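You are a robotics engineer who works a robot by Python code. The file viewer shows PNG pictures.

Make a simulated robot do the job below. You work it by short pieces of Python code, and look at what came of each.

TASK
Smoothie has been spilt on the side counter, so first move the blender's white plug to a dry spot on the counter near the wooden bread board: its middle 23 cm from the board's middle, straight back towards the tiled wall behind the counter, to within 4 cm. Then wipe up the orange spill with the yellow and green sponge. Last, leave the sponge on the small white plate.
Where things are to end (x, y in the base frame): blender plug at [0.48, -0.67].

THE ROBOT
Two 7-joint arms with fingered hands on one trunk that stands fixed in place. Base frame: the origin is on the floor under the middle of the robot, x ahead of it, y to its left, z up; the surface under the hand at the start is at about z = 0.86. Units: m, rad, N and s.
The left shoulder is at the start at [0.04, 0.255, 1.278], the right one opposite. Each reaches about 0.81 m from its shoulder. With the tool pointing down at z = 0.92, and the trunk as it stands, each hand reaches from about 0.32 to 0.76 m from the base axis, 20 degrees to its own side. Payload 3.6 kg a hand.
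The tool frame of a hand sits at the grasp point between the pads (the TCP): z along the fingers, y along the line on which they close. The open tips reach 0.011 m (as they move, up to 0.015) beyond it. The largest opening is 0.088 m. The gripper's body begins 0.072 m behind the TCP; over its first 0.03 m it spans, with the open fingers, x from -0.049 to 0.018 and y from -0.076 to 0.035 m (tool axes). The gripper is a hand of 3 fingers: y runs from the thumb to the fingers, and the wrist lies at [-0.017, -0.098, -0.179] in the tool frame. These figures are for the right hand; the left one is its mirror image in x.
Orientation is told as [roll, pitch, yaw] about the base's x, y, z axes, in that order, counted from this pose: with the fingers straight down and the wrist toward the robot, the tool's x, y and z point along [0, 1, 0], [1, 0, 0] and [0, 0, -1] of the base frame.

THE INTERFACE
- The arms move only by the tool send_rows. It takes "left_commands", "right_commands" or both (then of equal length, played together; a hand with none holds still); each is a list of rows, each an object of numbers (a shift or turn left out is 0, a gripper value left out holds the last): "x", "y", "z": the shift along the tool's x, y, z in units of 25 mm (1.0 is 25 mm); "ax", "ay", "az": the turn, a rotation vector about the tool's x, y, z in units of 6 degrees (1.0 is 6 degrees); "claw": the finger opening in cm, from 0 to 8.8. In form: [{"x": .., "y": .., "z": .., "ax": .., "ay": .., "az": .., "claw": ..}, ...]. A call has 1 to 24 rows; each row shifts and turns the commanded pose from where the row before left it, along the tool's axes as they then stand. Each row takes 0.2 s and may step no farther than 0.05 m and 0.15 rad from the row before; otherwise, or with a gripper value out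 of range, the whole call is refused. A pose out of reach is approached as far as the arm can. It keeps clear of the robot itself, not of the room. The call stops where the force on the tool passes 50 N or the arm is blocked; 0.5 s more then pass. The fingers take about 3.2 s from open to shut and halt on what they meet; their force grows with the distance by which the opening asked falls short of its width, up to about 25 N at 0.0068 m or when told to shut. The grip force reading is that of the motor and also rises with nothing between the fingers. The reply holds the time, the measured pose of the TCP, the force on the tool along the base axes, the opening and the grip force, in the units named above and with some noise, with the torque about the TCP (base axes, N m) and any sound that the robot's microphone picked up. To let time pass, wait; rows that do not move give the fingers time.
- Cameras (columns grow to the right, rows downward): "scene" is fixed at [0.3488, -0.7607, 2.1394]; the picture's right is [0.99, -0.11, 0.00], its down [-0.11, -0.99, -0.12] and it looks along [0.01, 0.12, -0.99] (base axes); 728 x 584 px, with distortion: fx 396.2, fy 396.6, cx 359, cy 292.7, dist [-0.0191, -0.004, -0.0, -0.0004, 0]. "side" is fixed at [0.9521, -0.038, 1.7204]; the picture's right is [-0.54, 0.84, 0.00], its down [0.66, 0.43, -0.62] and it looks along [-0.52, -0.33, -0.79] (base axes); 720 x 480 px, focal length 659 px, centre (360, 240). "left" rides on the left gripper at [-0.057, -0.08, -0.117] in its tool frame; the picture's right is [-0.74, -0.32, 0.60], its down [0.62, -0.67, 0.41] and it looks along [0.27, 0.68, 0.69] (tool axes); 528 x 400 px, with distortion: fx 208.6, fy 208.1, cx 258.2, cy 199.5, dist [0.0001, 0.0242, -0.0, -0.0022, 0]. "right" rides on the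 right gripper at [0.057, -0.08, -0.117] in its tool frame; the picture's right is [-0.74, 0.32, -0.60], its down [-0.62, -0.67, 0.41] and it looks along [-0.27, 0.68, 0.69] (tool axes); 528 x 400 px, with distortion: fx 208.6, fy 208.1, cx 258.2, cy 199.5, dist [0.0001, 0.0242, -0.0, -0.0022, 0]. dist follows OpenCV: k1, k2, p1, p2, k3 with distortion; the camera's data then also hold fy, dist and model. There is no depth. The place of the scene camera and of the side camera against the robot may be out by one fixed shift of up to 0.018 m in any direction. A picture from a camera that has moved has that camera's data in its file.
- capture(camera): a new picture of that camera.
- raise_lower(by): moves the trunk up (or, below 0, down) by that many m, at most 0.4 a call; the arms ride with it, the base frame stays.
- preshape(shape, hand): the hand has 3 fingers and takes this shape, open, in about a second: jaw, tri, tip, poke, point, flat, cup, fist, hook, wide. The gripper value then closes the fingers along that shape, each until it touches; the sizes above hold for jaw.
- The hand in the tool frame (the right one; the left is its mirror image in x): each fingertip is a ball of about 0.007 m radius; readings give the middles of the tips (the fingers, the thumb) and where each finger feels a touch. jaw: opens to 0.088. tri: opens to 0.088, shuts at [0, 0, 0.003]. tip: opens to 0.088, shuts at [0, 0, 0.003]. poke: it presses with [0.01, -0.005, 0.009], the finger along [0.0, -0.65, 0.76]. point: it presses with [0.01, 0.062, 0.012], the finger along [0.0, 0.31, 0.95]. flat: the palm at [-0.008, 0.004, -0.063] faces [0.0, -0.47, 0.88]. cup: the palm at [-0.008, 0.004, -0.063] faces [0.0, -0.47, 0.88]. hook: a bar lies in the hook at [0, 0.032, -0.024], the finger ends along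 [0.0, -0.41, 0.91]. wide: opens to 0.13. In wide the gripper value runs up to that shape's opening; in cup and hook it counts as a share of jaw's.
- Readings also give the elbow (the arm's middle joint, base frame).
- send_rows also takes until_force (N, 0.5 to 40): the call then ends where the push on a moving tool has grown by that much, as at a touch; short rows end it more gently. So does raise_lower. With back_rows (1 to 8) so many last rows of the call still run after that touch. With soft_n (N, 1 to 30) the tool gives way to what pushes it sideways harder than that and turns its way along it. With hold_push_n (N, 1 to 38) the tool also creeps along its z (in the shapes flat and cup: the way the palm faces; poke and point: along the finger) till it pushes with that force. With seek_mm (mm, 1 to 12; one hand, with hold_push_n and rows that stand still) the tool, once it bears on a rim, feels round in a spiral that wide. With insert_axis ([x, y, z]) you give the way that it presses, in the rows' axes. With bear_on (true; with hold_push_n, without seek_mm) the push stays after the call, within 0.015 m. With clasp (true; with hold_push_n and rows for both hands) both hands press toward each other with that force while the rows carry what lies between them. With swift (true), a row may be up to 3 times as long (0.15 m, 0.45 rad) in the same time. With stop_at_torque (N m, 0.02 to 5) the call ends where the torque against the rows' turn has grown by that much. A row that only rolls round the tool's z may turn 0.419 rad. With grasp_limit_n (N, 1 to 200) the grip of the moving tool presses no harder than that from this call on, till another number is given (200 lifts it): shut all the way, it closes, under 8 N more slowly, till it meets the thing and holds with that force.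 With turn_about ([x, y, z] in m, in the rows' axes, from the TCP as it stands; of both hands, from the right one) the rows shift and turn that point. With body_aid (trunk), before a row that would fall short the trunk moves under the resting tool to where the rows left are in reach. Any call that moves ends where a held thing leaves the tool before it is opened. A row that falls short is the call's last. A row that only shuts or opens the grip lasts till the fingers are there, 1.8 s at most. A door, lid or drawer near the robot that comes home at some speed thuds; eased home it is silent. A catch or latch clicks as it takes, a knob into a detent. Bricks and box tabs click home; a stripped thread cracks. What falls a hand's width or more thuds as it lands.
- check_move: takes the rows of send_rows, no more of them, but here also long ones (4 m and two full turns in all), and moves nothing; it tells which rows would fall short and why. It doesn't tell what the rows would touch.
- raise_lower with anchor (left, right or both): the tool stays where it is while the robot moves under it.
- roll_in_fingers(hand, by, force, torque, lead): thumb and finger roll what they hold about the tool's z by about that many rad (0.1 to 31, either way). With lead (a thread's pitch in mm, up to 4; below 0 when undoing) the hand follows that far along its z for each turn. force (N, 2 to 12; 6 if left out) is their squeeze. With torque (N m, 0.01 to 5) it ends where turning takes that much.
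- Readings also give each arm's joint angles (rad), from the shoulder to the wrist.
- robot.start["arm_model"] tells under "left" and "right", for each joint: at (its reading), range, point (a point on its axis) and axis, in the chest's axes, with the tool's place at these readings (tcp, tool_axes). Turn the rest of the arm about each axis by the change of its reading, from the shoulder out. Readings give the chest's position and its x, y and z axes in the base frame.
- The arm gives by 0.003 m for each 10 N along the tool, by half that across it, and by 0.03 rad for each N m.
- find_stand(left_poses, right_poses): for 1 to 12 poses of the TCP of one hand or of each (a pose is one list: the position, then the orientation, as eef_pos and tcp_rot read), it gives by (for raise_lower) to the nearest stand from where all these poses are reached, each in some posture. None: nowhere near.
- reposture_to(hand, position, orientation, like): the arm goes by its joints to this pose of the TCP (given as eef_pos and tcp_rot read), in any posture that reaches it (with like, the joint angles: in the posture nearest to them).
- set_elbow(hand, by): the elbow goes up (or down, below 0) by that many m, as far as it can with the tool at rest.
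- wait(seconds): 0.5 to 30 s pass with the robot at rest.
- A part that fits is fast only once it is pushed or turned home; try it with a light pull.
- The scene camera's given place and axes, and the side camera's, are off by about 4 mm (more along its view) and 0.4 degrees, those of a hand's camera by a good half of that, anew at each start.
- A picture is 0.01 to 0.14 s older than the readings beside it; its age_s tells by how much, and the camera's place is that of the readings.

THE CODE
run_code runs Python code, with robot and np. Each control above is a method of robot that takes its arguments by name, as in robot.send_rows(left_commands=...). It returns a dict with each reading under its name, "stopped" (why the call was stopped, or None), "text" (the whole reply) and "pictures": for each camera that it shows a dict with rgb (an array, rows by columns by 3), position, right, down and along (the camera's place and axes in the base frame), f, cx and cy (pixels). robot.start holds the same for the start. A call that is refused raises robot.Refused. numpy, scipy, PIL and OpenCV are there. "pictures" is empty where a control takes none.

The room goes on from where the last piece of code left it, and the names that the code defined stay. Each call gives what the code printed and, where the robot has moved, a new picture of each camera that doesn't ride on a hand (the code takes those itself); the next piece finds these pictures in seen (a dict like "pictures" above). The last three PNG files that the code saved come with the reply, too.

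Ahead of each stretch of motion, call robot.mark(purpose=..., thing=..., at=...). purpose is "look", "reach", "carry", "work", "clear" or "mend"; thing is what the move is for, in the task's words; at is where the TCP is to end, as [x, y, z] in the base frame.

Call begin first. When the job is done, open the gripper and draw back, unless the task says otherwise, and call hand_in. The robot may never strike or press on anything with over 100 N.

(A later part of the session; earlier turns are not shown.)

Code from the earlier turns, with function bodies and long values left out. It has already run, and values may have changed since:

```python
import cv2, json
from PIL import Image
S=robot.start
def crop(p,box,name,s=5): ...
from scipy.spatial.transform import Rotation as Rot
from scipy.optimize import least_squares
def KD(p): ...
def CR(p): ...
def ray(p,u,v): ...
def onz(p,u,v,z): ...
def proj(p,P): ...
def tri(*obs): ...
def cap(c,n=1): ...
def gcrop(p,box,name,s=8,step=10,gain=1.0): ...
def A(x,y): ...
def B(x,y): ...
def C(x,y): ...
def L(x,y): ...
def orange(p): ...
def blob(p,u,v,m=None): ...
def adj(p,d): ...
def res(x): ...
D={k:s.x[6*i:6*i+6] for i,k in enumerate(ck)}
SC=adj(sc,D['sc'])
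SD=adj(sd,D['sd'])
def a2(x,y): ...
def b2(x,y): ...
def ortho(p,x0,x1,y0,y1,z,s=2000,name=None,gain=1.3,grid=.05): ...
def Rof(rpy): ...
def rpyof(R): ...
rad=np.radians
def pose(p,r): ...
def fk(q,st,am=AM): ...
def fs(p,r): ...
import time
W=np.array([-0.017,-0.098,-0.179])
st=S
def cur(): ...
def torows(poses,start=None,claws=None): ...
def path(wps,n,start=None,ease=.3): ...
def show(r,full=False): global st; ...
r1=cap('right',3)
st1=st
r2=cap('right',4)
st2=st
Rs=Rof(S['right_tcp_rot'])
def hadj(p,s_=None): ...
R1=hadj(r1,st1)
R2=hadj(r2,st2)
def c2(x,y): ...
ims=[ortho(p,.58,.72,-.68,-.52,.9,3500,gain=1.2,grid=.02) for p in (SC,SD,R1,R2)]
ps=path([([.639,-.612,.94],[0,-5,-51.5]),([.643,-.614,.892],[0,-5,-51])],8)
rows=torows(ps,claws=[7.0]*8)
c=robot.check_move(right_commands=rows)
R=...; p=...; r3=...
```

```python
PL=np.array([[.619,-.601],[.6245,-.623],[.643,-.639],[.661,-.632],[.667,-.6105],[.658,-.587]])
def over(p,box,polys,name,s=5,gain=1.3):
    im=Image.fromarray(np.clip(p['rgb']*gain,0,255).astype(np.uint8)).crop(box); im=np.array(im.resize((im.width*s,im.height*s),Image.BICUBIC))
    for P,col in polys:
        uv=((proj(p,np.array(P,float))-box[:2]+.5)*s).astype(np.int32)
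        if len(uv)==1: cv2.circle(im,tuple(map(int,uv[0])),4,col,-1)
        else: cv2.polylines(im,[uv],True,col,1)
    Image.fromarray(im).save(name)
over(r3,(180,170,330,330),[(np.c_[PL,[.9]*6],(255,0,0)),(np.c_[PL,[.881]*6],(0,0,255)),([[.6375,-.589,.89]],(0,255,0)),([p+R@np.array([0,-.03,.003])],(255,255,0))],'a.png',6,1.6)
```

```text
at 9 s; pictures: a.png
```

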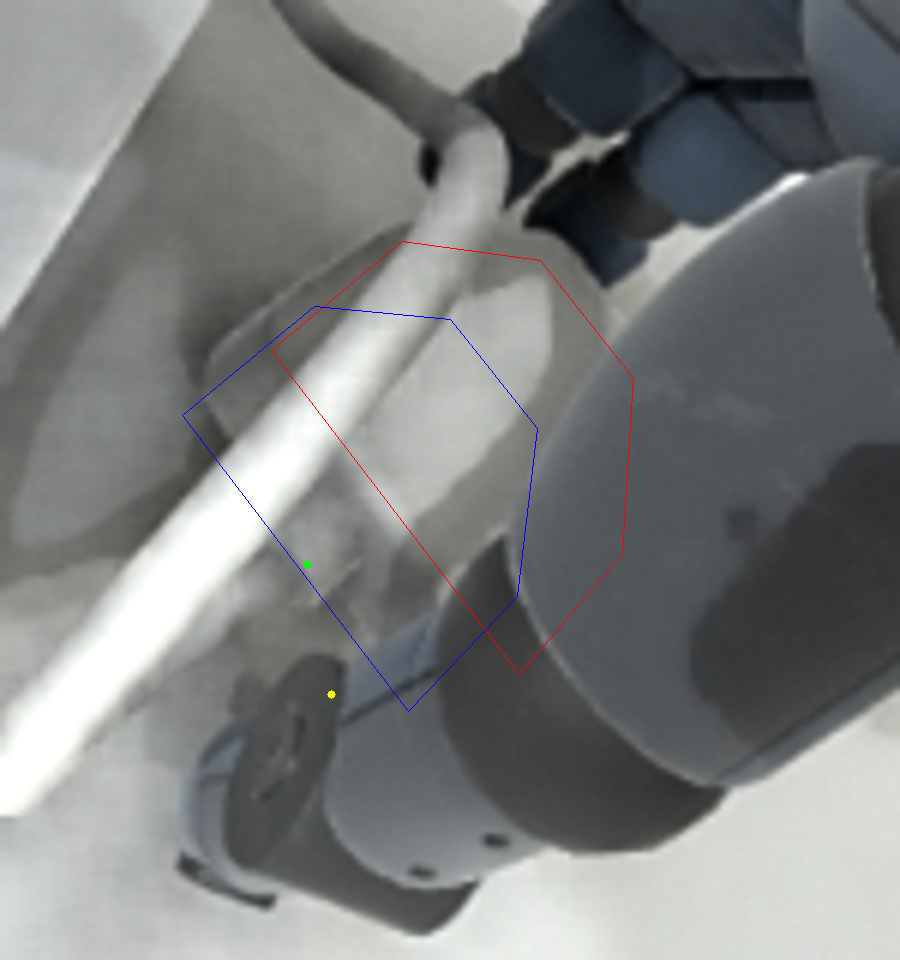

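```python
show(robot.send_rows(right_commands=[dict(z=-.08,claw=5.8),dict(claw=3.0)],grasp_limit_n=14),True)
r4=hadj(cap('right',3)); gcrop(r4,(130,140,350,340),'b.png',5,10,1.4)
gcrop(cap('side',3),(90,220,220,320),'a.png',7,10,1.5)
```

```text
time_s: 10.1
left_eef_pos: [0.4748, -0.029, 0.9493]
left_tcp_rot: [0.004, 0.002, 0.001]
left_ft_force: [0.6, 0.2, -0.3]
left_wrist_torque: [0.03, -0.01, -0.01]
left_width: 0.0877
left_gripper_force: 0.1
left_shape: jaw
left_fingertips: [[-0.0099, 0.0505, 0.0024], [0.0103, 0.0514, 0.002], [0.0001, -0.0511, 0.0012]]
left_joint angles: [1.684, 0.089, -1.216, 1.95, 0.892, -2.021, 1.559]
left_elbow: [0.4186, 0.2535, 1.0294]
right_eef_pos: [0.6441, -0.6134, 0.8916]
right_tcp_rot: [0.006, -0.084, -0.884]
right_ft_force: [0.9, 0.8, 0.4]
right_wrist_torque: [-0.02, 0.02, -0.03]
right_width: 0.0412
right_gripper_force: 14.3
right_shape: jaw
right_fingertips: [[0.011, 0.0292, 0.0034], [-0.0106, 0.0291, 0.0032], [0.0014, -0.0276, 0.0029]]
right_touch: [-, [-0.0079, 0.0249, 0.0036], [-0.0011, -0.0226, 0.0024]]
right_joint angles: [-0.716, 2.213, 0.463, 1.19, 1.419, -0.817, 1.244]
right_elbow: [0.2803, -0.4966, 1.1503]
right joints allow a turn about the tool's z of: [1.047, -1.222]
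trunk travel left (down, up): [-0.2, 0.557]
chest position: [0.0907, -0.0017, 1.0592]
chest axes: [[0.9738, 0.0003, -0.2274], [0.0, 1.0, 0.0015], [0.2274, -0.0014, 0.9738]]
at 10 s; pictures: scene, side, b.png, a.png
```

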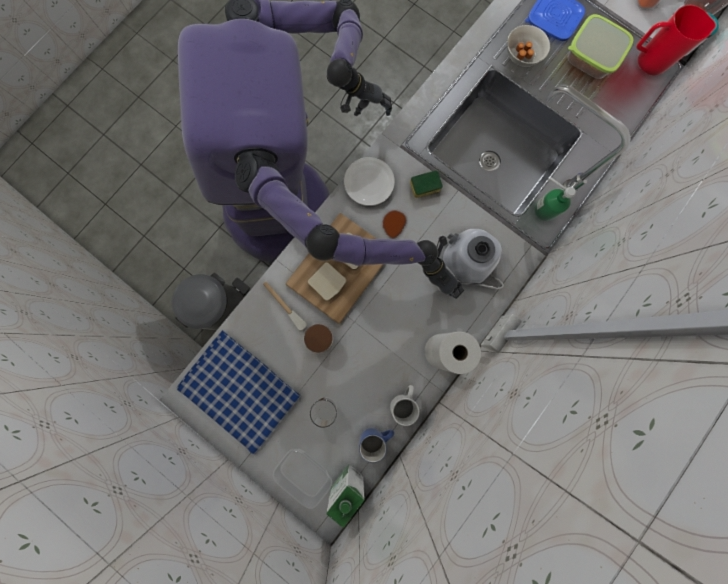

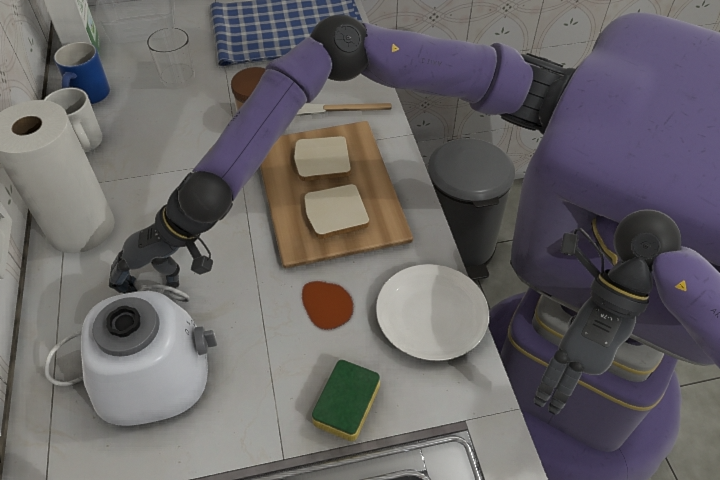

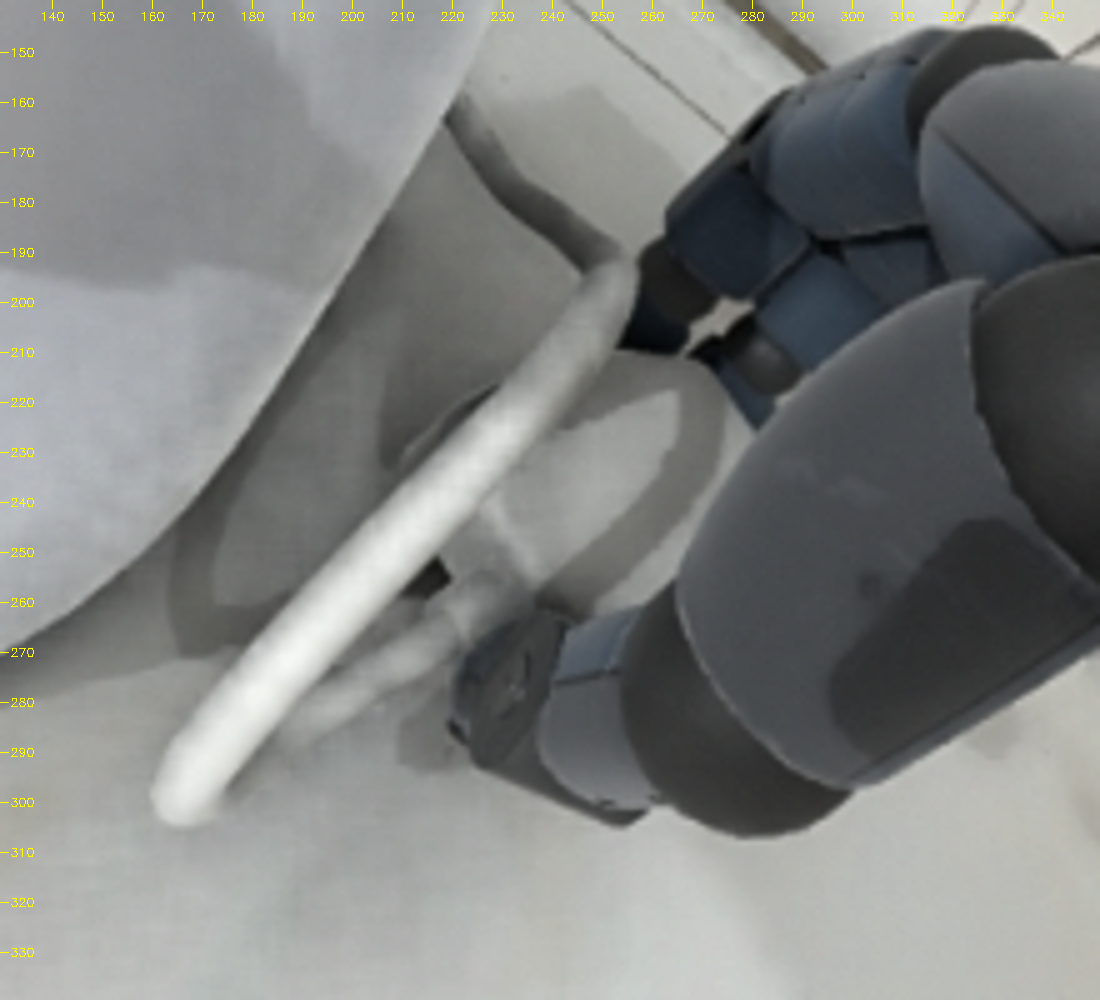

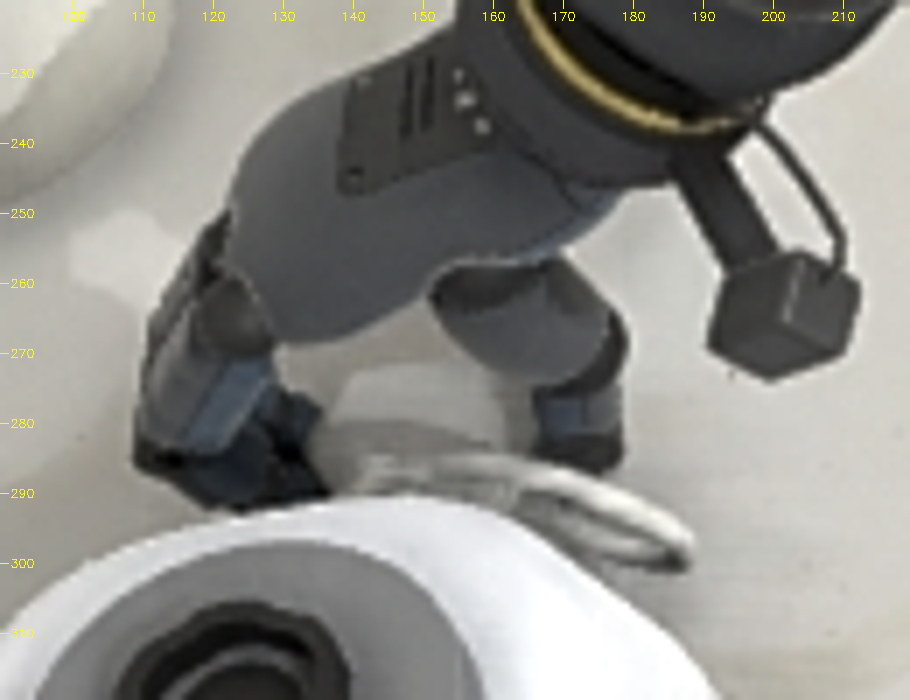

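```python
robot.mark(purpose='carry',thing="blender's white plug",at=[.478,-.671,.892])
ps=path([([.636,-.619,.915],[0,-5,-53]),([.58,-.645,.93],[0,-5,-78]),([.492,-.667,.912],[0,-5,-110])],14)
rows=torows(ps)
c=robot.check_move(right_commands=rows);print(c['text'])
if 'every row is in reach' in c['text']:
    show(robot.send_rows(right_commands=rows),True)
    r5=hadj(cap('right',3)); gcrop(r5,(0,0,528,400),'b.png',2,50,1.2)
    gcrop(cap('side',3),(30,110,280,400),'a.png',4,20,1.4)
```

```text
every row is in reach
right fingertips at the last pose, as now bent (base frame): [[0.492, -0.697, 0.913], [0.473, -0.69, 0.913], [0.503, -0.641, 0.908]]
time_s: 13.3
left_eef_pos: [0.4749, -0.0291, 0.9492]
left_tcp_rot: [0.004, 0.002, 0.001]
left_ft_force: [0.3, -0.3, 0.2]
left_wrist_torque: [0.01, -0.03, 0.06]
left_width: 0.0877
left_gripper_force: 0.1
left_shape: jaw
left_fingertips: [[-0.0099, 0.0505, 0.0024], [0.0103, 0.0514, 0.002], [0.0001, -0.0511, 0.0012]]
left_joint angles: [1.684, 0.089, -1.216, 1.95, 0.892, -2.021, 1.559]
left_elbow: [0.4186, 0.2535, 1.0294]
right_eef_pos: [0.4912, -0.666, 0.9139]
right_tcp_rot: [-0.004, -0.088, -1.925]
right_ft_force: [1.3, 0.1, -1.6]
right_wrist_torque: [0.01, 0.03, -0.02]
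right_width: 0.0406
right_gripper_force: 14.2
right_shape: jaw
right_fingertips: [[0.01, 0.0281, 0.0027], [-0.0098, 0.0278, 0.0031], [0.0014, -0.028, 0.0032]]
right_touch: [[0.0059, 0.0221, 0.003], [-0.0083, 0.0247, 0.0046], [0.0002, -0.0249, 0.0023]]
right_joint angles: [-0.457, 2.145, 0.248, 1.354, 1.447, -1.497, 2.03]
right_elbow: [0.2386, -0.5135, 1.1733]
right joints allow a turn about the tool's z of: [0.873, -2.793]
trunk travel left (down, up): [-0.2, 0.557]
chest position: [0.0908, -0.0018, 1.0592]
chest axes: [[0.9738, 0.0004, -0.2275], [0.0, 1.0, 0.0016], [0.2275, -0.0015, 0.9738]]
at 13 s; pictures: scene, side, b.png, a.png
```

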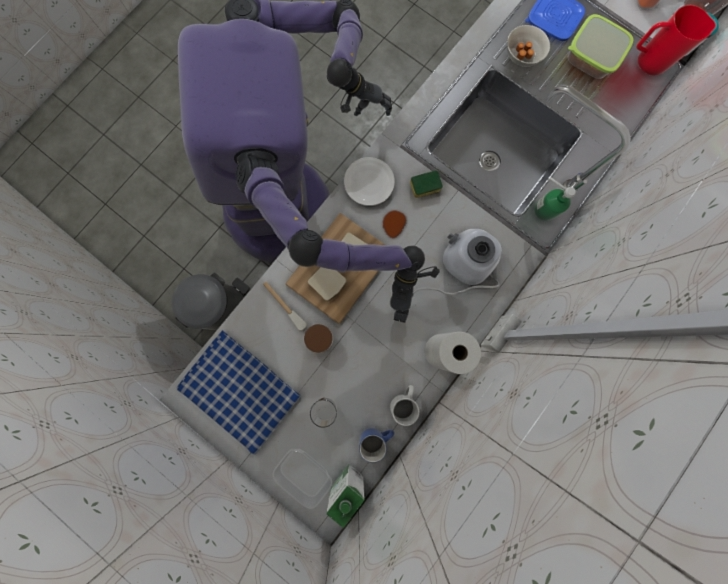

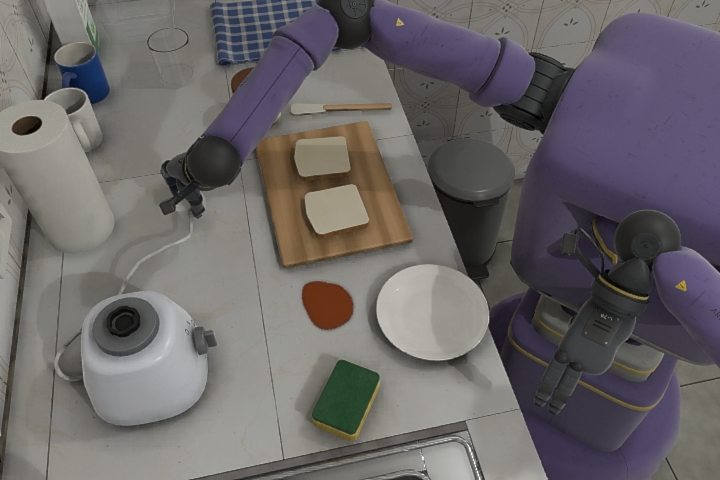

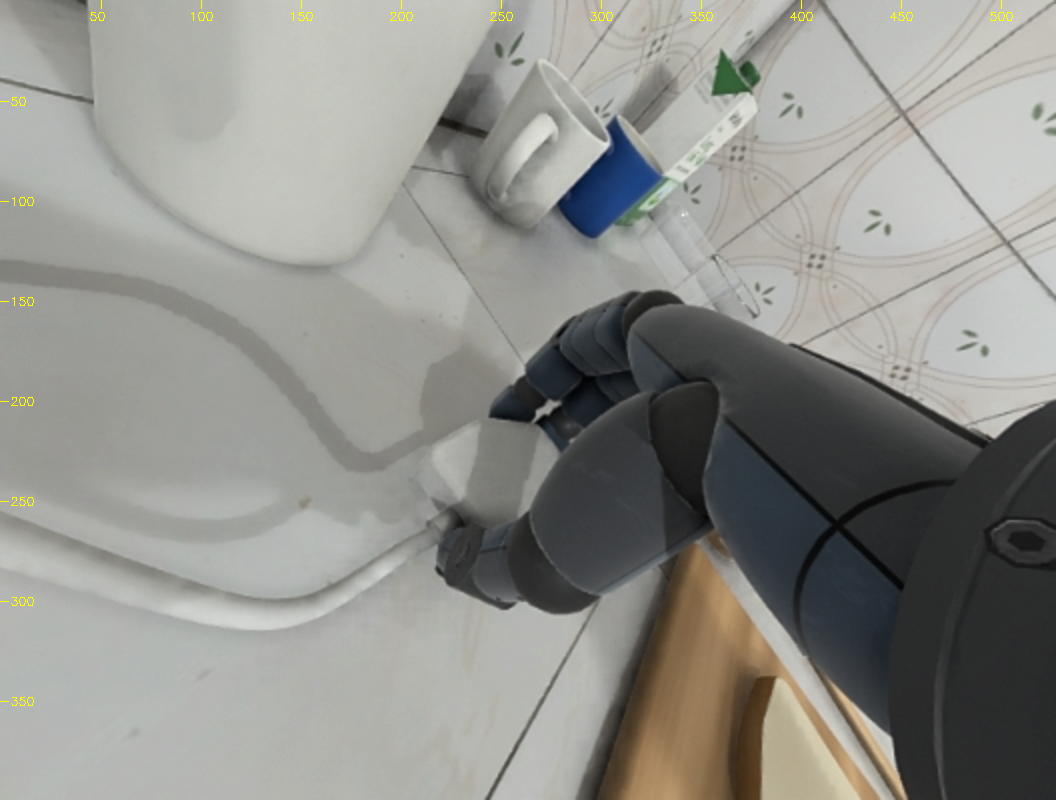

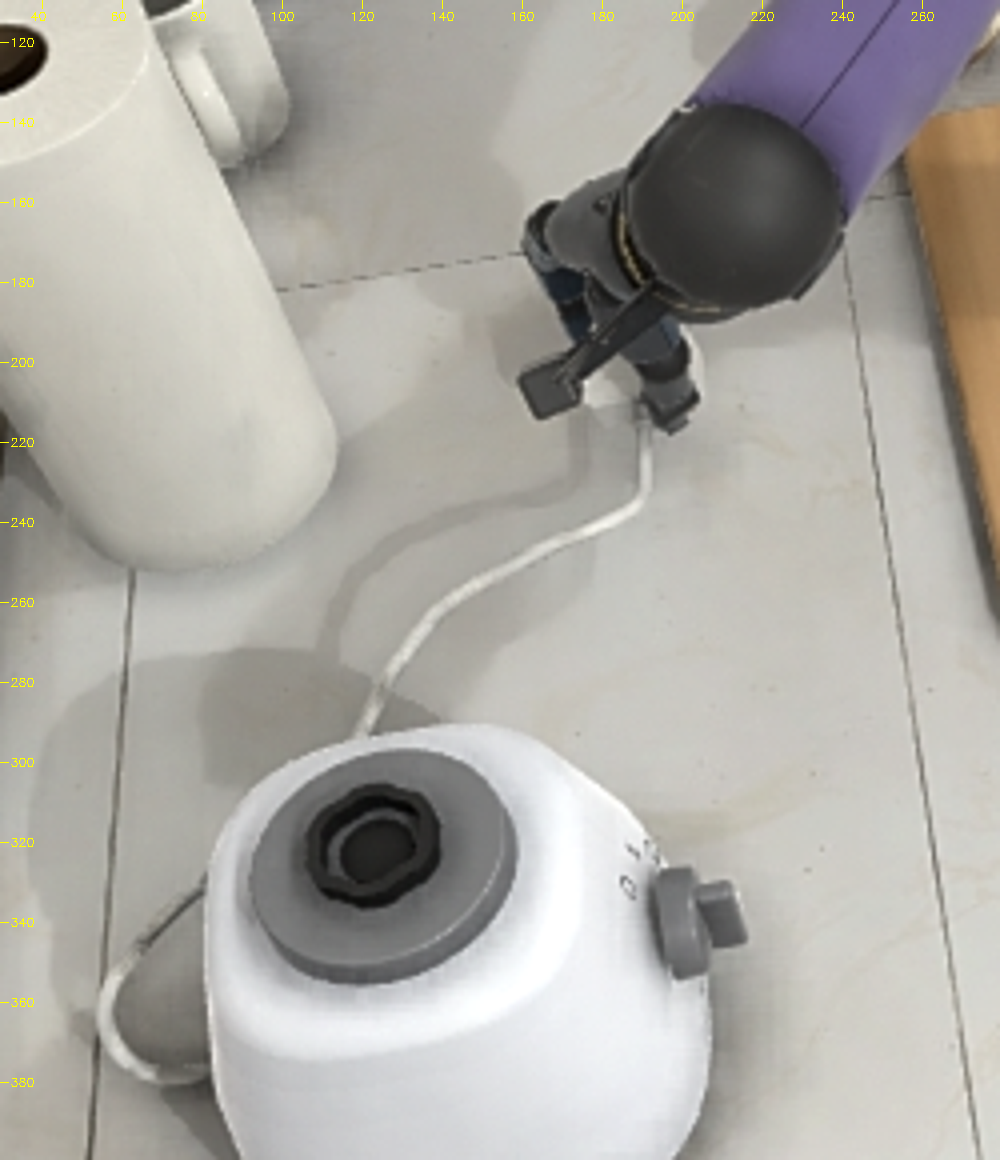

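```python
ps=path([([.478,-.6715,.902],[0,-5,-114]),([.474,-.673,.889],[0,-5,-115])],7,ease=.15)
show(robot.send_rows(right_commands=torows(ps)+[{},{}],until_force=3.5),True)
r6=hadj(cap('right',3)); gcrop(r6,(0,0,528,400),'b.png',2,50,1.2)
```

```text
time_s: 15.5
left_eef_pos: [0.4748, -0.0292, 0.9491]
left_tcp_rot: [0.004, 0.004, 0.001]
left_ft_force: [1.0, 0.1, 0.3]
left_wrist_torque: [-0.02, -0.02, 0.01]
left_width: 0.0877
left_gripper_force: 0.1
left_shape: jaw
left_fingertips: [[-0.0099, 0.0505, 0.0024], [0.0103, 0.0514, 0.002], [0.0001, -0.0511, 0.0012]]
left_joint angles: [1.684, 0.089, -1.216, 1.948, 0.892, -2.021, 1.557]
left_elbow: [0.4186, 0.2535, 1.0294]
right_eef_pos: [0.4751, -0.6737, 0.8932]
right_tcp_rot: [0.001, -0.092, -2.005]
right_ft_force: [2.4, -0.5, 1.4]
right_wrist_torque: [-0.01, 0.01, -0.02]
right_width: 0.0405
right_gripper_force: 14.1
right_shape: jaw
right_fingertips: [[0.01, 0.0281, 0.0027], [-0.0098, 0.0278, 0.0031], [0.0028, -0.0277, 0.0027]]
right_touch: [[0.0059, 0.0226, 0.0033], [-0.0089, 0.024, 0.0037], [-0.0004, -0.0243, 0.0019]]
right_joint angles: [-0.478, 2.114, 0.229, 1.367, 1.443, -1.501, 2.11]
right_elbow: [0.2356, -0.5192, 1.1643]
right joints allow a turn about the tool's z of: [1.047, -2.967]
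trunk travel left (down, up): [-0.201, 0.556]
chest position: [0.0907, -0.0017, 1.0592]
chest axes: [[0.9738, 0.0003, -0.2274], [0.0, 1.0, 0.0015], [0.2274, -0.0014, 0.9738]]
stopped in row 8 (right hand): the force on the tool changed by as much as was asked; the commanded pose now lies on the row's line, as far along as the tool got
at 15 s; pictures: scene, side, b.png
```

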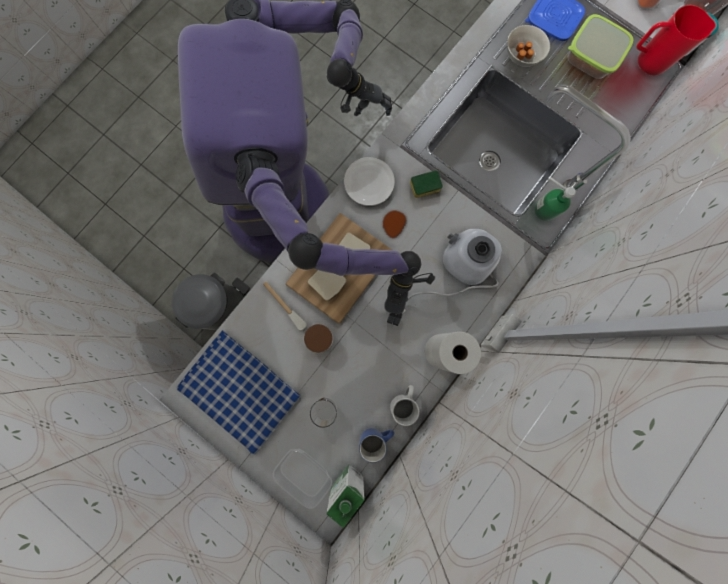

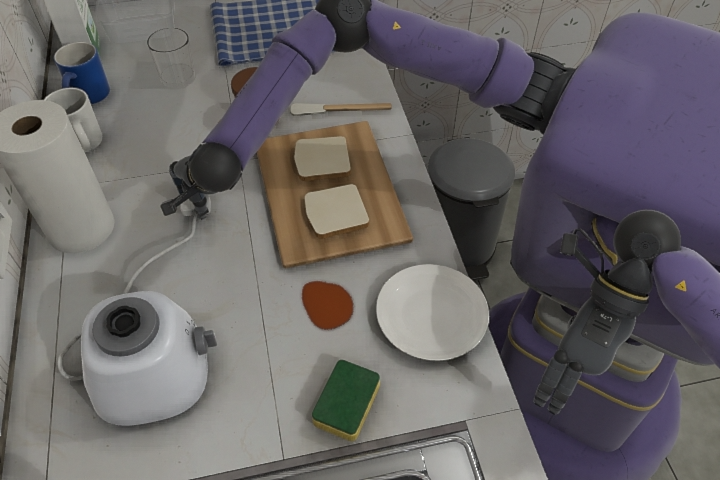

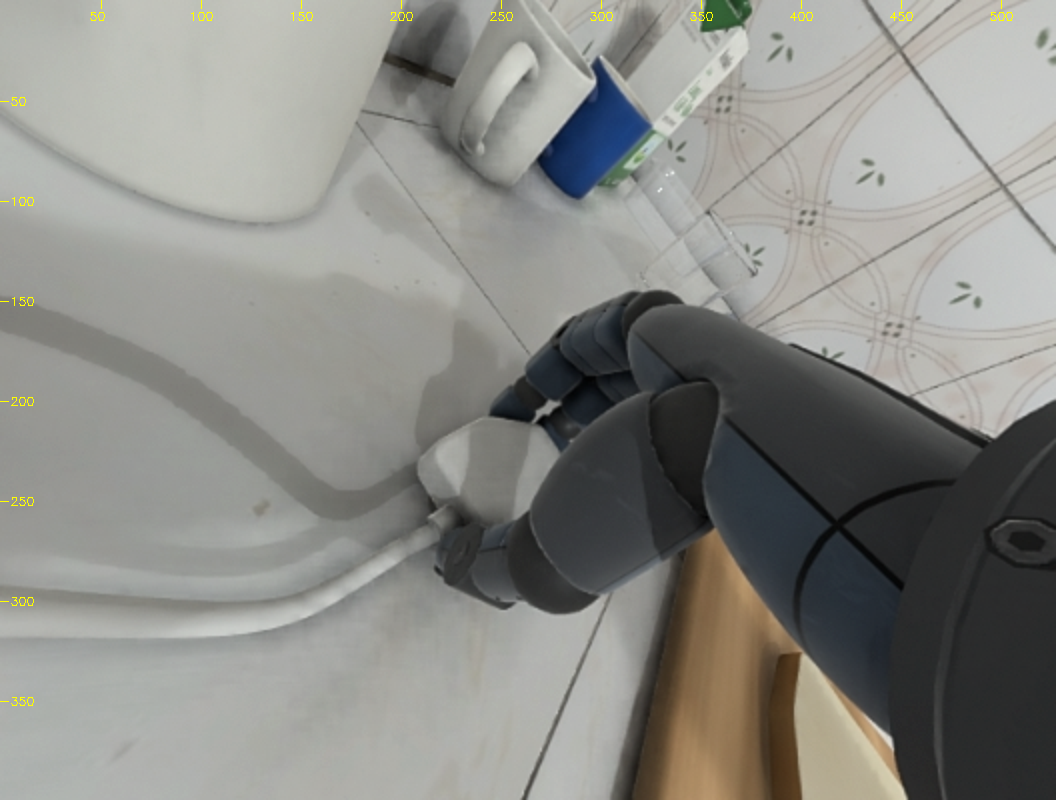

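```python
robot.mark(purpose='clear',thing="blender's white plug",at=[.478,-.665,.95])
show(robot.send_rows(right_commands=[dict(claw=4.6),dict(claw=5.4),dict(claw=6.2),dict(claw=6.8)]))
r7=hadj(cap('right',3)); gcrop(r7,(0,0,528,400),'b.png',2,50,1.2)
gcrop(cap('side',3),(30,110,280,400),'a.png',4,20,1.4)
```

```text
stopped None t 17.4 pos [0.4748, -0.6737, 0.893] rot [   0.2   -5.3 -114.8] F [0.2, -0.2, -0.4] w 0.0656 g 0.1 elbow [0.2356, -0.5188, 1.1644] q [-0.476, 2.112, 0.227, 1.368, 1.442, -1.499, 2.11]
at 17 s; pictures: scene, side, b.png, a.png
```

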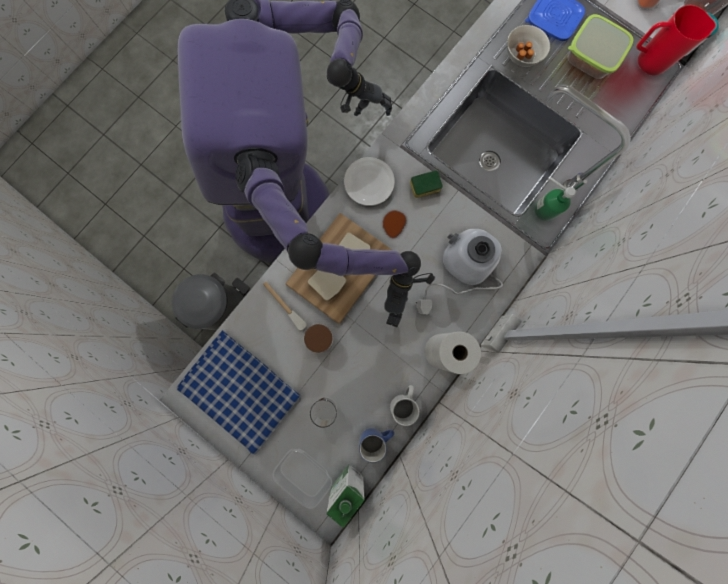

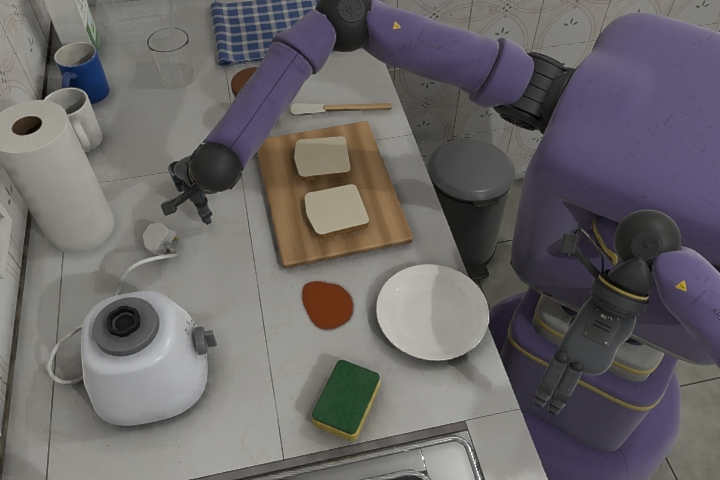

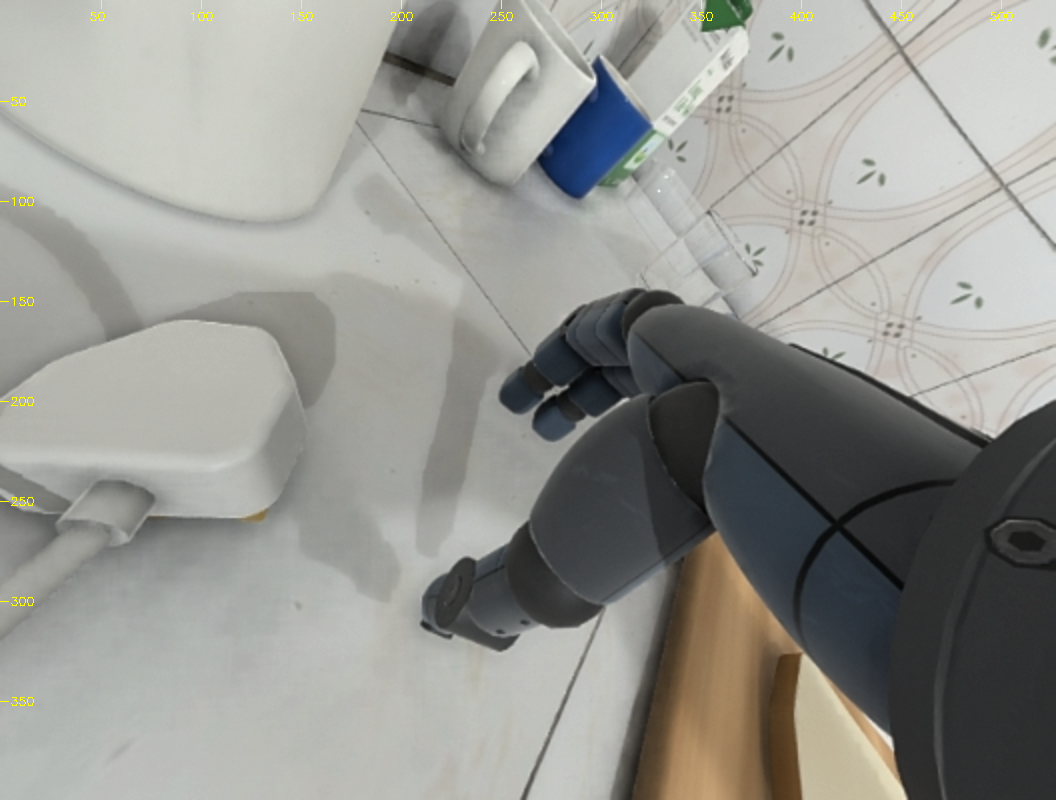

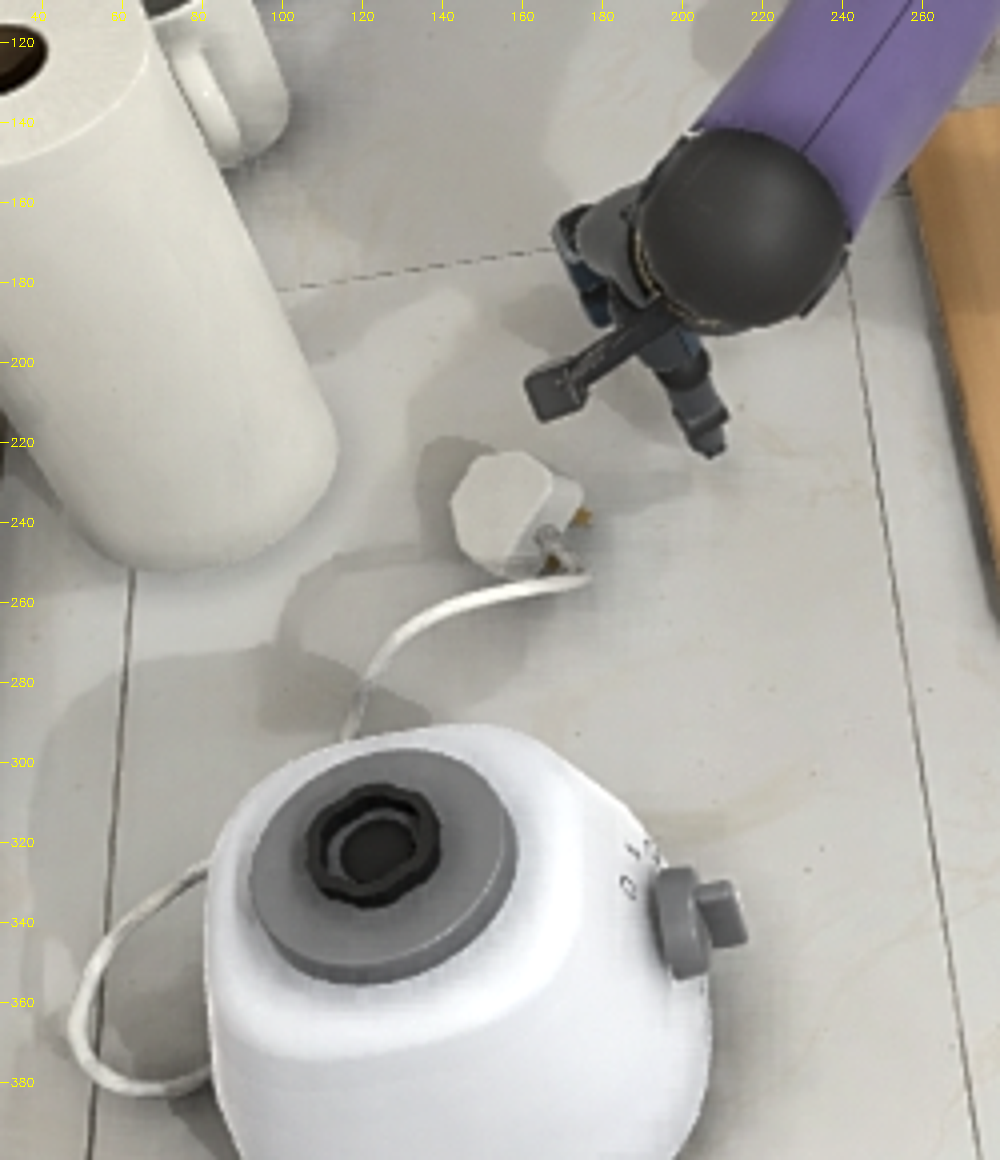

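```python
time.sleep(2)
sc2=adj(cap('scene',5),D['sc']);sd2=adj(cap('side',5),D['sd']);r8=hadj(cap('right',3))
gcrop(sc2,(405,260,515,330),'a.png',10,10,1.5)
gcrop(sd2,(105,210,195,300),'b.png',10,10,1.4)
gcrop(r8,(0,120,240,340),'c.png',4,20,1.2)
```

```text
at 17 s; pictures: a.png, b.png, c.png
```

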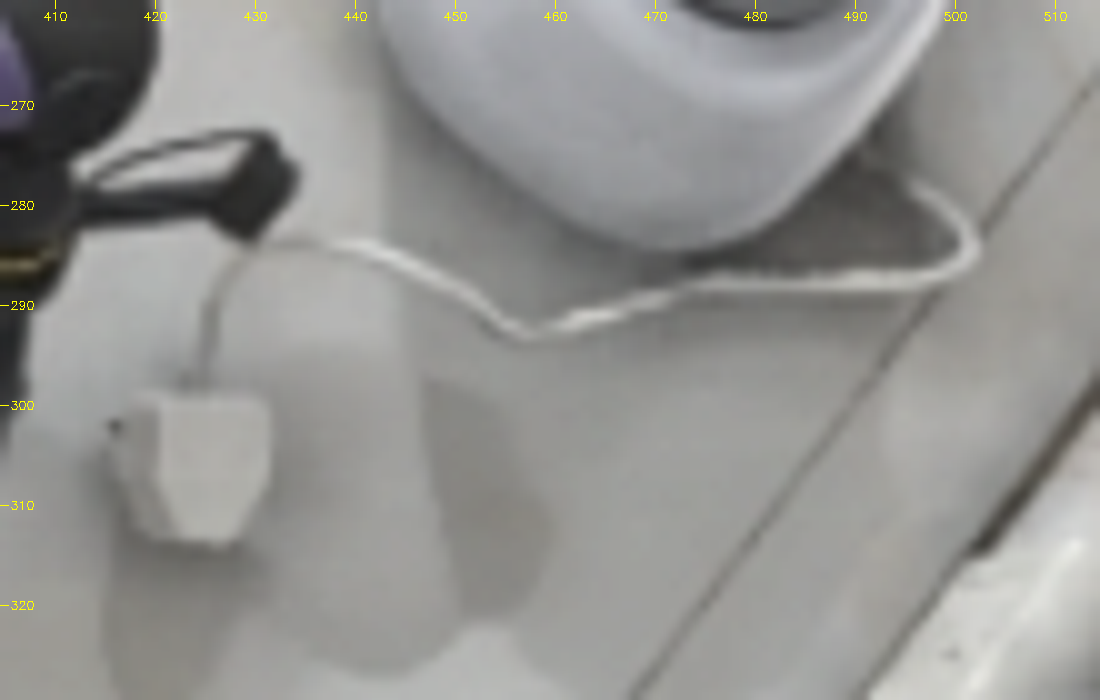

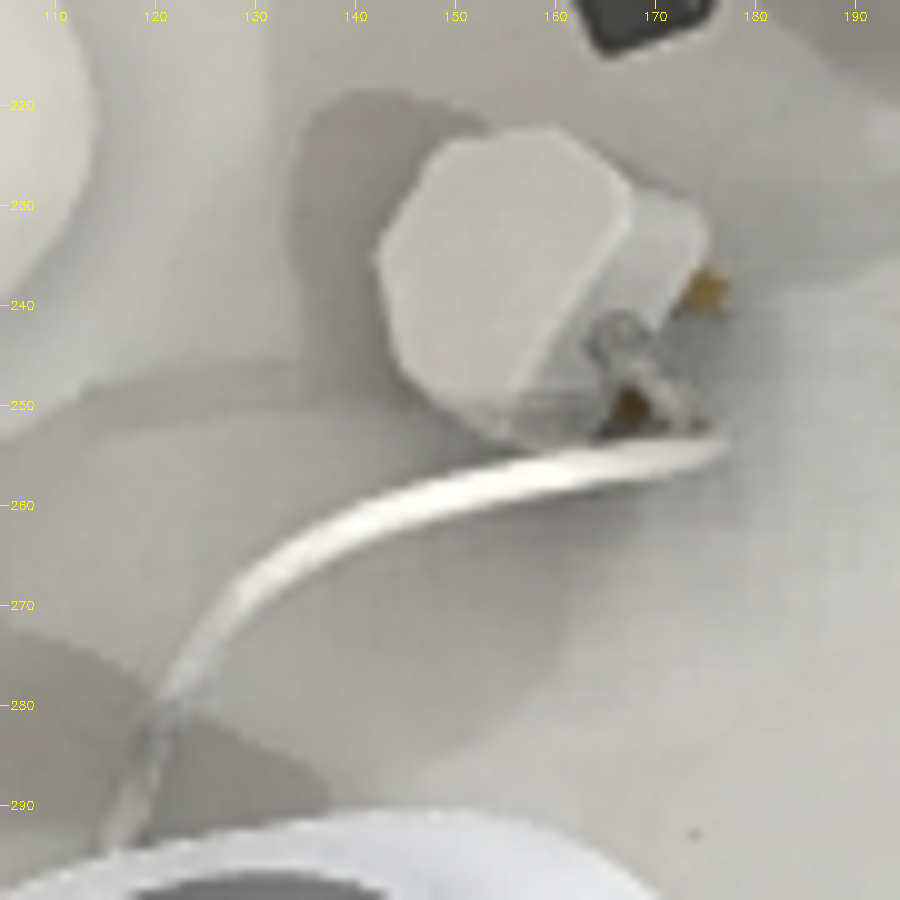

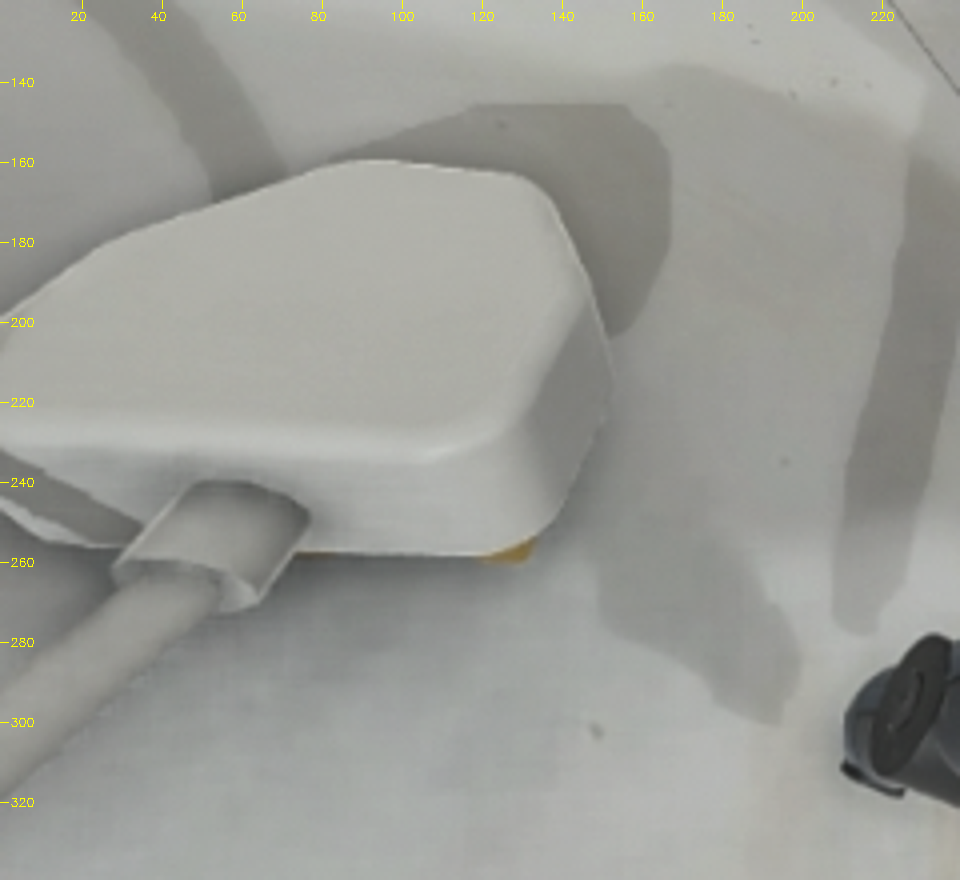

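```python
def a3(x,y): return (405+x/10-.5,260+y/10-.5)
def b3(x,y): return (105+x/10-.5,210+y/10-.5)
def c3(x,y): return (x/4-.5,120+y/4-.5)
Q={}
for n,a,b,c in [('cL',(160,397),(630,210),(505,430)),('mL',(160,468),(615,168),(582,283)),('tL',(185,540),(553,129),(532,180)),('tR',(240,540),(447,143),(360,160)),('mR',(272,460),(378,255),(108,240)),('cR',(268,397),(497,420),None),('rel',(205,385),(620,342),(185,575)),('pinL',(116,426),(706,290),(515,552))]:
    ob=[(sc2,*a3(*a)),(sd2,*b3(*b))]+([(r8,*c3(*c))] if c else [])
    Q[n]=tri(*ob)[0];print(n,tri(*ob), tri(ob[0],ob[-1]))
def curve3(pa,ua,pb,ub):
    ub=np.array(ub,float);t=np.linspace(0,len(ub)-1,400);U=np.c_[np.interp(t,range(len(ub)),ub[:,0]),np.interp(t,range(len(ub)),ub[:,1])]
    out=[]
    for u in ua:
        c=[tri((pa,*u),(pb,*w)) for w in U]; c=[k for k in c if .855<k[0][2]<.96]
        if c: k=min(c,key=lambda k:k[1][0]); out.append(np.r_[k[0],k[1][0]])
    return np.array(out)
print(curve3(sc2,[a3(*k) for k in [(207,330),(235,265),(290,243),(370,248),(450,285),(525,333),(590,318),(690,288)]],sd2,[b3(*k) for k in [(620,342),(680,405),(720,450),(600,463),(450,490),(330,533),(240,598),(175,695),(120,840)]]))
```

```text
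cL (array([ 0.5563, -0.651 ,  0.9122]), [0.0024, 0.003, 0.0045]) (array([ 0.5552, -0.6503,  0.9228]), [0.0015, 0.0015])
mL (array([ 0.5517, -0.6694,  0.9072]), [0.002, 0.0084, 0.0071]) (array([ 0.5526, -0.6714,  0.9166]), [0.0007, 0.0007])
tL (array([ 0.5553, -0.6881,  0.9027]), [0.0066, 0.0125, 0.0064]) (array([ 0.5594, -0.6936,  0.9025]), [0.0004, 0.0004])
tR (array([ 0.5708, -0.6892,  0.9066]), [0.008, 0.0096, 0.0053]) (array([ 0.5771, -0.695 ,  0.8936]), [0.0007, 0.0007])
mR (array([ 0.5871, -0.6714,  0.9107]), [0.0013, 0.0037, 0.0045]) (array([ 0.5888, -0.6717,  0.9014]), [0.001, 0.001])
cR (array([ 0.5928, -0.6508,  0.8929]), [0.0003, 0.0003]) (array([ 0.5928, -0.6508,  0.8929]), [0.0003, 0.0003])
rel (array([ 0.5726, -0.6444,  0.8951]), [0.0009, 0.0015, 0.0006]) (array([ 0.5732, -0.6449,  0.8945]), [0.0001, 0.0001])
pinL (array([ 0.5467, -0.6542,  0.8757]), [0.0011, 0.001, 0.0019]) (array([ 0.5465, -0.6541,  0.8805]), [0.001, 0.001])
[[ 0.576  -0.6279  0.897   0.    ]
 [ 0.5847 -0.6101  0.9124  0.    ]
 [ 0.6006 -0.6066  0.9233  0.    ]
 [ 0.6221 -0.6126  0.9369  0.0001]
 [ 0.6455 -0.6268  0.9353  0.    ]
 [ 0.675  -0.6411  0.9026  0.    ]
 [ 0.6903 -0.6362  0.9076  0.0053]
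 [ 0.7062 -0.6265  0.9323  0.0165]]
at 17 s; pictures: none, as the robot has not moved
```

```python
HX=np.array([[-.0225,-.019],[-.019,-.0225],[.002,-.0225],[.0225,-.009],[.0225,.009],[.002,.0225],[-.019,.0225],[-.0225,.019]])
def plugpts(x):
    R=Rot.from_euler('xyz',x[3:6]).as_matrix()
    return np.c_[HX,[.0095]*8]@R.T+x[:3],np.c_[HX,[-.0095]*8]@R.T+x[:3],R@np.array([-.0305,0,0])+x[:3]
def fitplug(x0,sil,rel=()):
    def f(x):
        T,Bm,rl=plugpts(x);r=[]
        for p,pts,w in sil:
            h=cv2.convexHull(proj(p,np.r_[T,Bm]).astype(np.float32))
            r+=[cv2.pointPolygonTest(h,(float(u),float(v)),True)*w for u,v in pts]
        for p,uv,w in rel: r+=list((proj(p,rl)[0]-uv)*w)
        return np.array(r)
    s=least_squares(f,x0,diff_step=1e-3,x_scale=[.01]*3+[.3]*3,loss='soft_l1');return s.x,s.cost
x,cst=fitplug(np.r_[.57,-.67,.895,rad([-25,10,-95])],[
 (sc2,[a3(*k) for k in [(200,393),(262,393),(272,430),(272,460),(240,540),(200,543),(160,532),(128,460),(128,410)]],1),
 (sd2,[b3(*k) for k in [(553,129),(447,143),(378,255),(395,365),(497,432),(695,208),(708,250),(620,175)]],1),
 (r8,[c3(*k) for k in [(360,160),(520,175),(585,275),(612,380),(600,430),(545,528),(480,554),(330,552),(108,240),(5,312),(50,543)]],.3)],
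 [(r8,c3(185,585),.3),(sd2,b3(622,348),1)])
print(x[:3],np.degrees(x[3:]),cst);xp=x
T,Bm,rl=plugpts(x);pol=[(T,(255,0,0)),(Bm,(0,0,255)),([rl],(0,255,0))]
print(T,Bm,rl)
over(sc2,(405,280,455,325),pol,'a.png',14,1.5);over(sd2,(125,210,195,270),pol,'b.png',10);over(r8,(0,120,240,340),pol,'c.png',3)
```

```text
[ 0.5675 -0.6732  0.8906] [-28.3982   8.9272 -99.156 ] 7.350948342773176
[[ 0.5585 -0.6519  0.9113]
 [ 0.5549 -0.6551  0.9124]
 [ 0.5516 -0.6756  0.9091]
 [ 0.5603 -0.6965  0.8996]
 [ 0.5761 -0.6977  0.8912]
 [ 0.5912 -0.6786  0.888 ]
 [ 0.5945 -0.6581  0.8913]
 [ 0.592  -0.6545  0.8934]] [[ 0.55   -0.648   0.8948]
 [ 0.5464 -0.6511  0.8959]
 [ 0.5431 -0.6716  0.8926]
 [ 0.5518 -0.6925  0.8831]
 [ 0.5676 -0.6937  0.8746]
 [ 0.5827 -0.6746  0.8715]
 [ 0.586  -0.6541  0.8747]
 [ 0.5835 -0.6505  0.8769]] [ 0.5723 -0.6434  0.8954]
at 17 s; pictures: a.png, b.png, c.png
```

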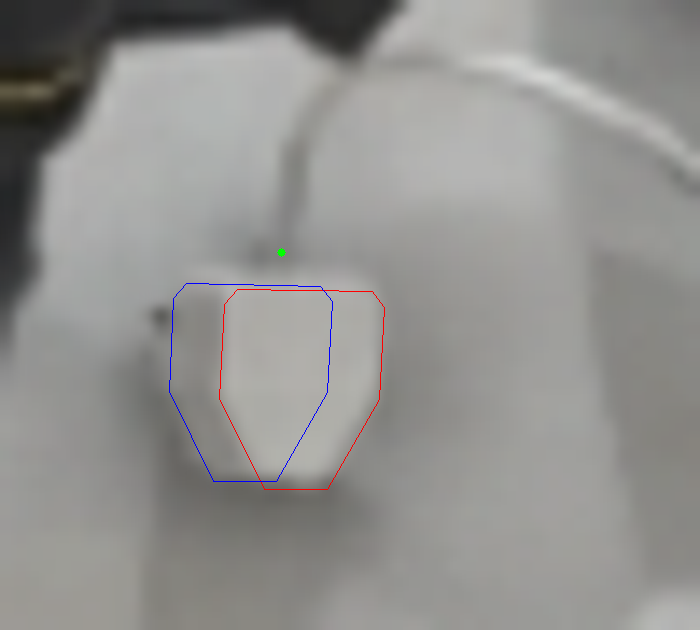

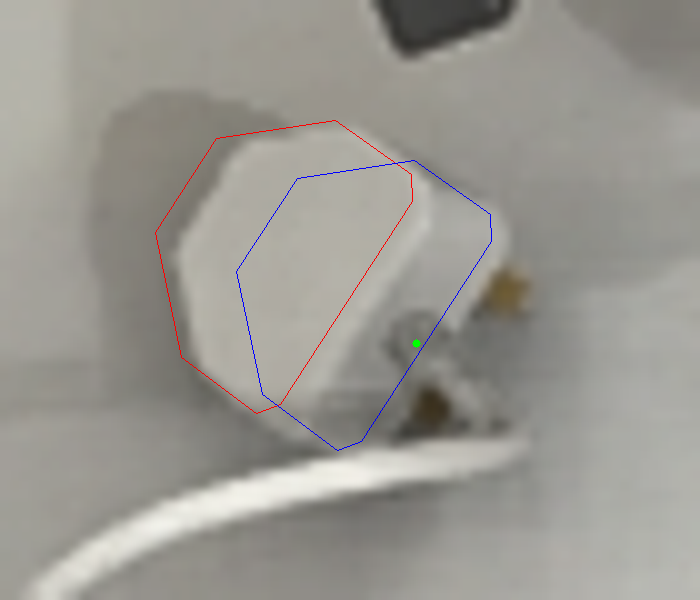

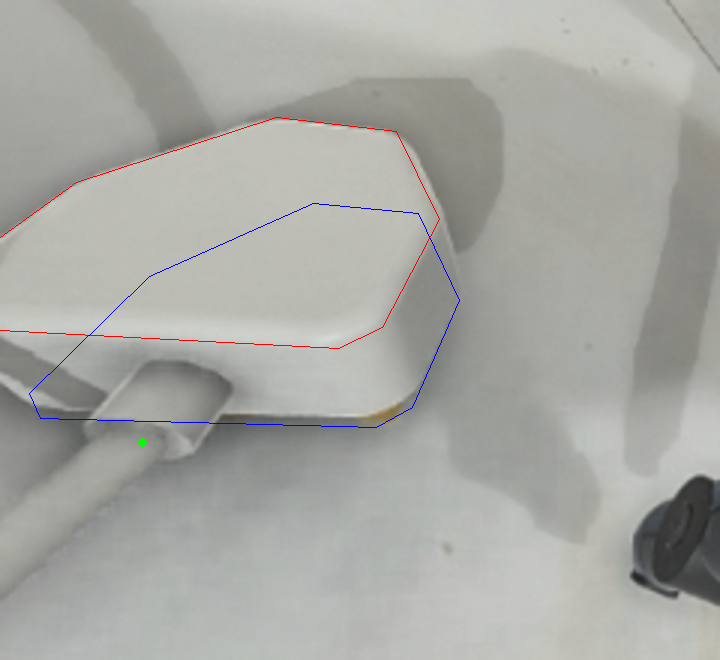

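```python
pc=np.array([.5675,-.672,.8906])
def chk(wps,start=None):
    rows=torows([(np.array(p,float),Rof(rad(r))) for p,r in wps],start)
    return robot.check_move(right_commands=rows)['text'].split('\nright fingertips')[0]
for r in [(0,15,-25),(0,20,-25),(10,20,-27),(10,24,-27),(15,24,-27),(15,28,-27),(20,28,-27)]:
    Rr=Rof(rad(r)); y=Rr[:,1]
    print(r,y,np.linalg.norm(pc+Rr@W-[.107,-.255,1.055]).round(3),chk([([.5,-.67,.95],[0,0,-80]),(pc+[0,0,.05],r),(pc,r)])[:300])
```

```text
(0, 15, -25) [ 0.8754 -0.4082 -0.2588] 0.582 every row is in reach
(0, 20, -25) [ 0.8517 -0.3971 -0.342 ] 0.598 every row is in reach
(10, 20, -27) [ 0.8373 -0.4266 -0.342 ] 0.605 every row is in reach
(10, 24, -27) [ 0.814  -0.4147 -0.4067] 0.618 right hand would fall short: row 2, 3 (row 2: the arm is stretched; short by 0.008 m and 0.105 rad; the last pose is in reach with the trunk moved by -0.1 m; with body_aid the robot looks for a place from which the rows are in reach)
(15, 24, -27) [ 0.814  -0.4147 -0.4067] 0.622 right hand would fall short: row 2, 3 (row 2: the arm is stretched; short by 0.009 m and 0.122 rad; the last pose is in reach with the trunk moved by -0.15 m; with body_aid the robot looks for a place from which the rows are in reach)
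(15, 28, -27) [ 0.7867 -0.4008 -0.4695] 0.634 right hand would fall short: row 2, 3 (row 2: the arm is stretched; short by 0.013 m and 0.192 rad; no clear posture reaches the last pose from here; it does with the tool turned by [-0.279, -0.419, -0.122] rad about the base axes; with body_aid the robot looks for a place from which the rows are in
(20, 28, -27) [ 0.7867 -0.4008 -0.4695] 0.637 right hand would fall short: row 2, 3 (row 2: the arm is stretched; short by 0.013 m and 0.192 rad; no clear posture reaches the last pose from here; it does with the tool turned by [-0.297, -0.401, -0.157] rad about the base axes; with body_aid the robot looks for a place from which the rows are in
at 17 s; pictures: scene, side
```

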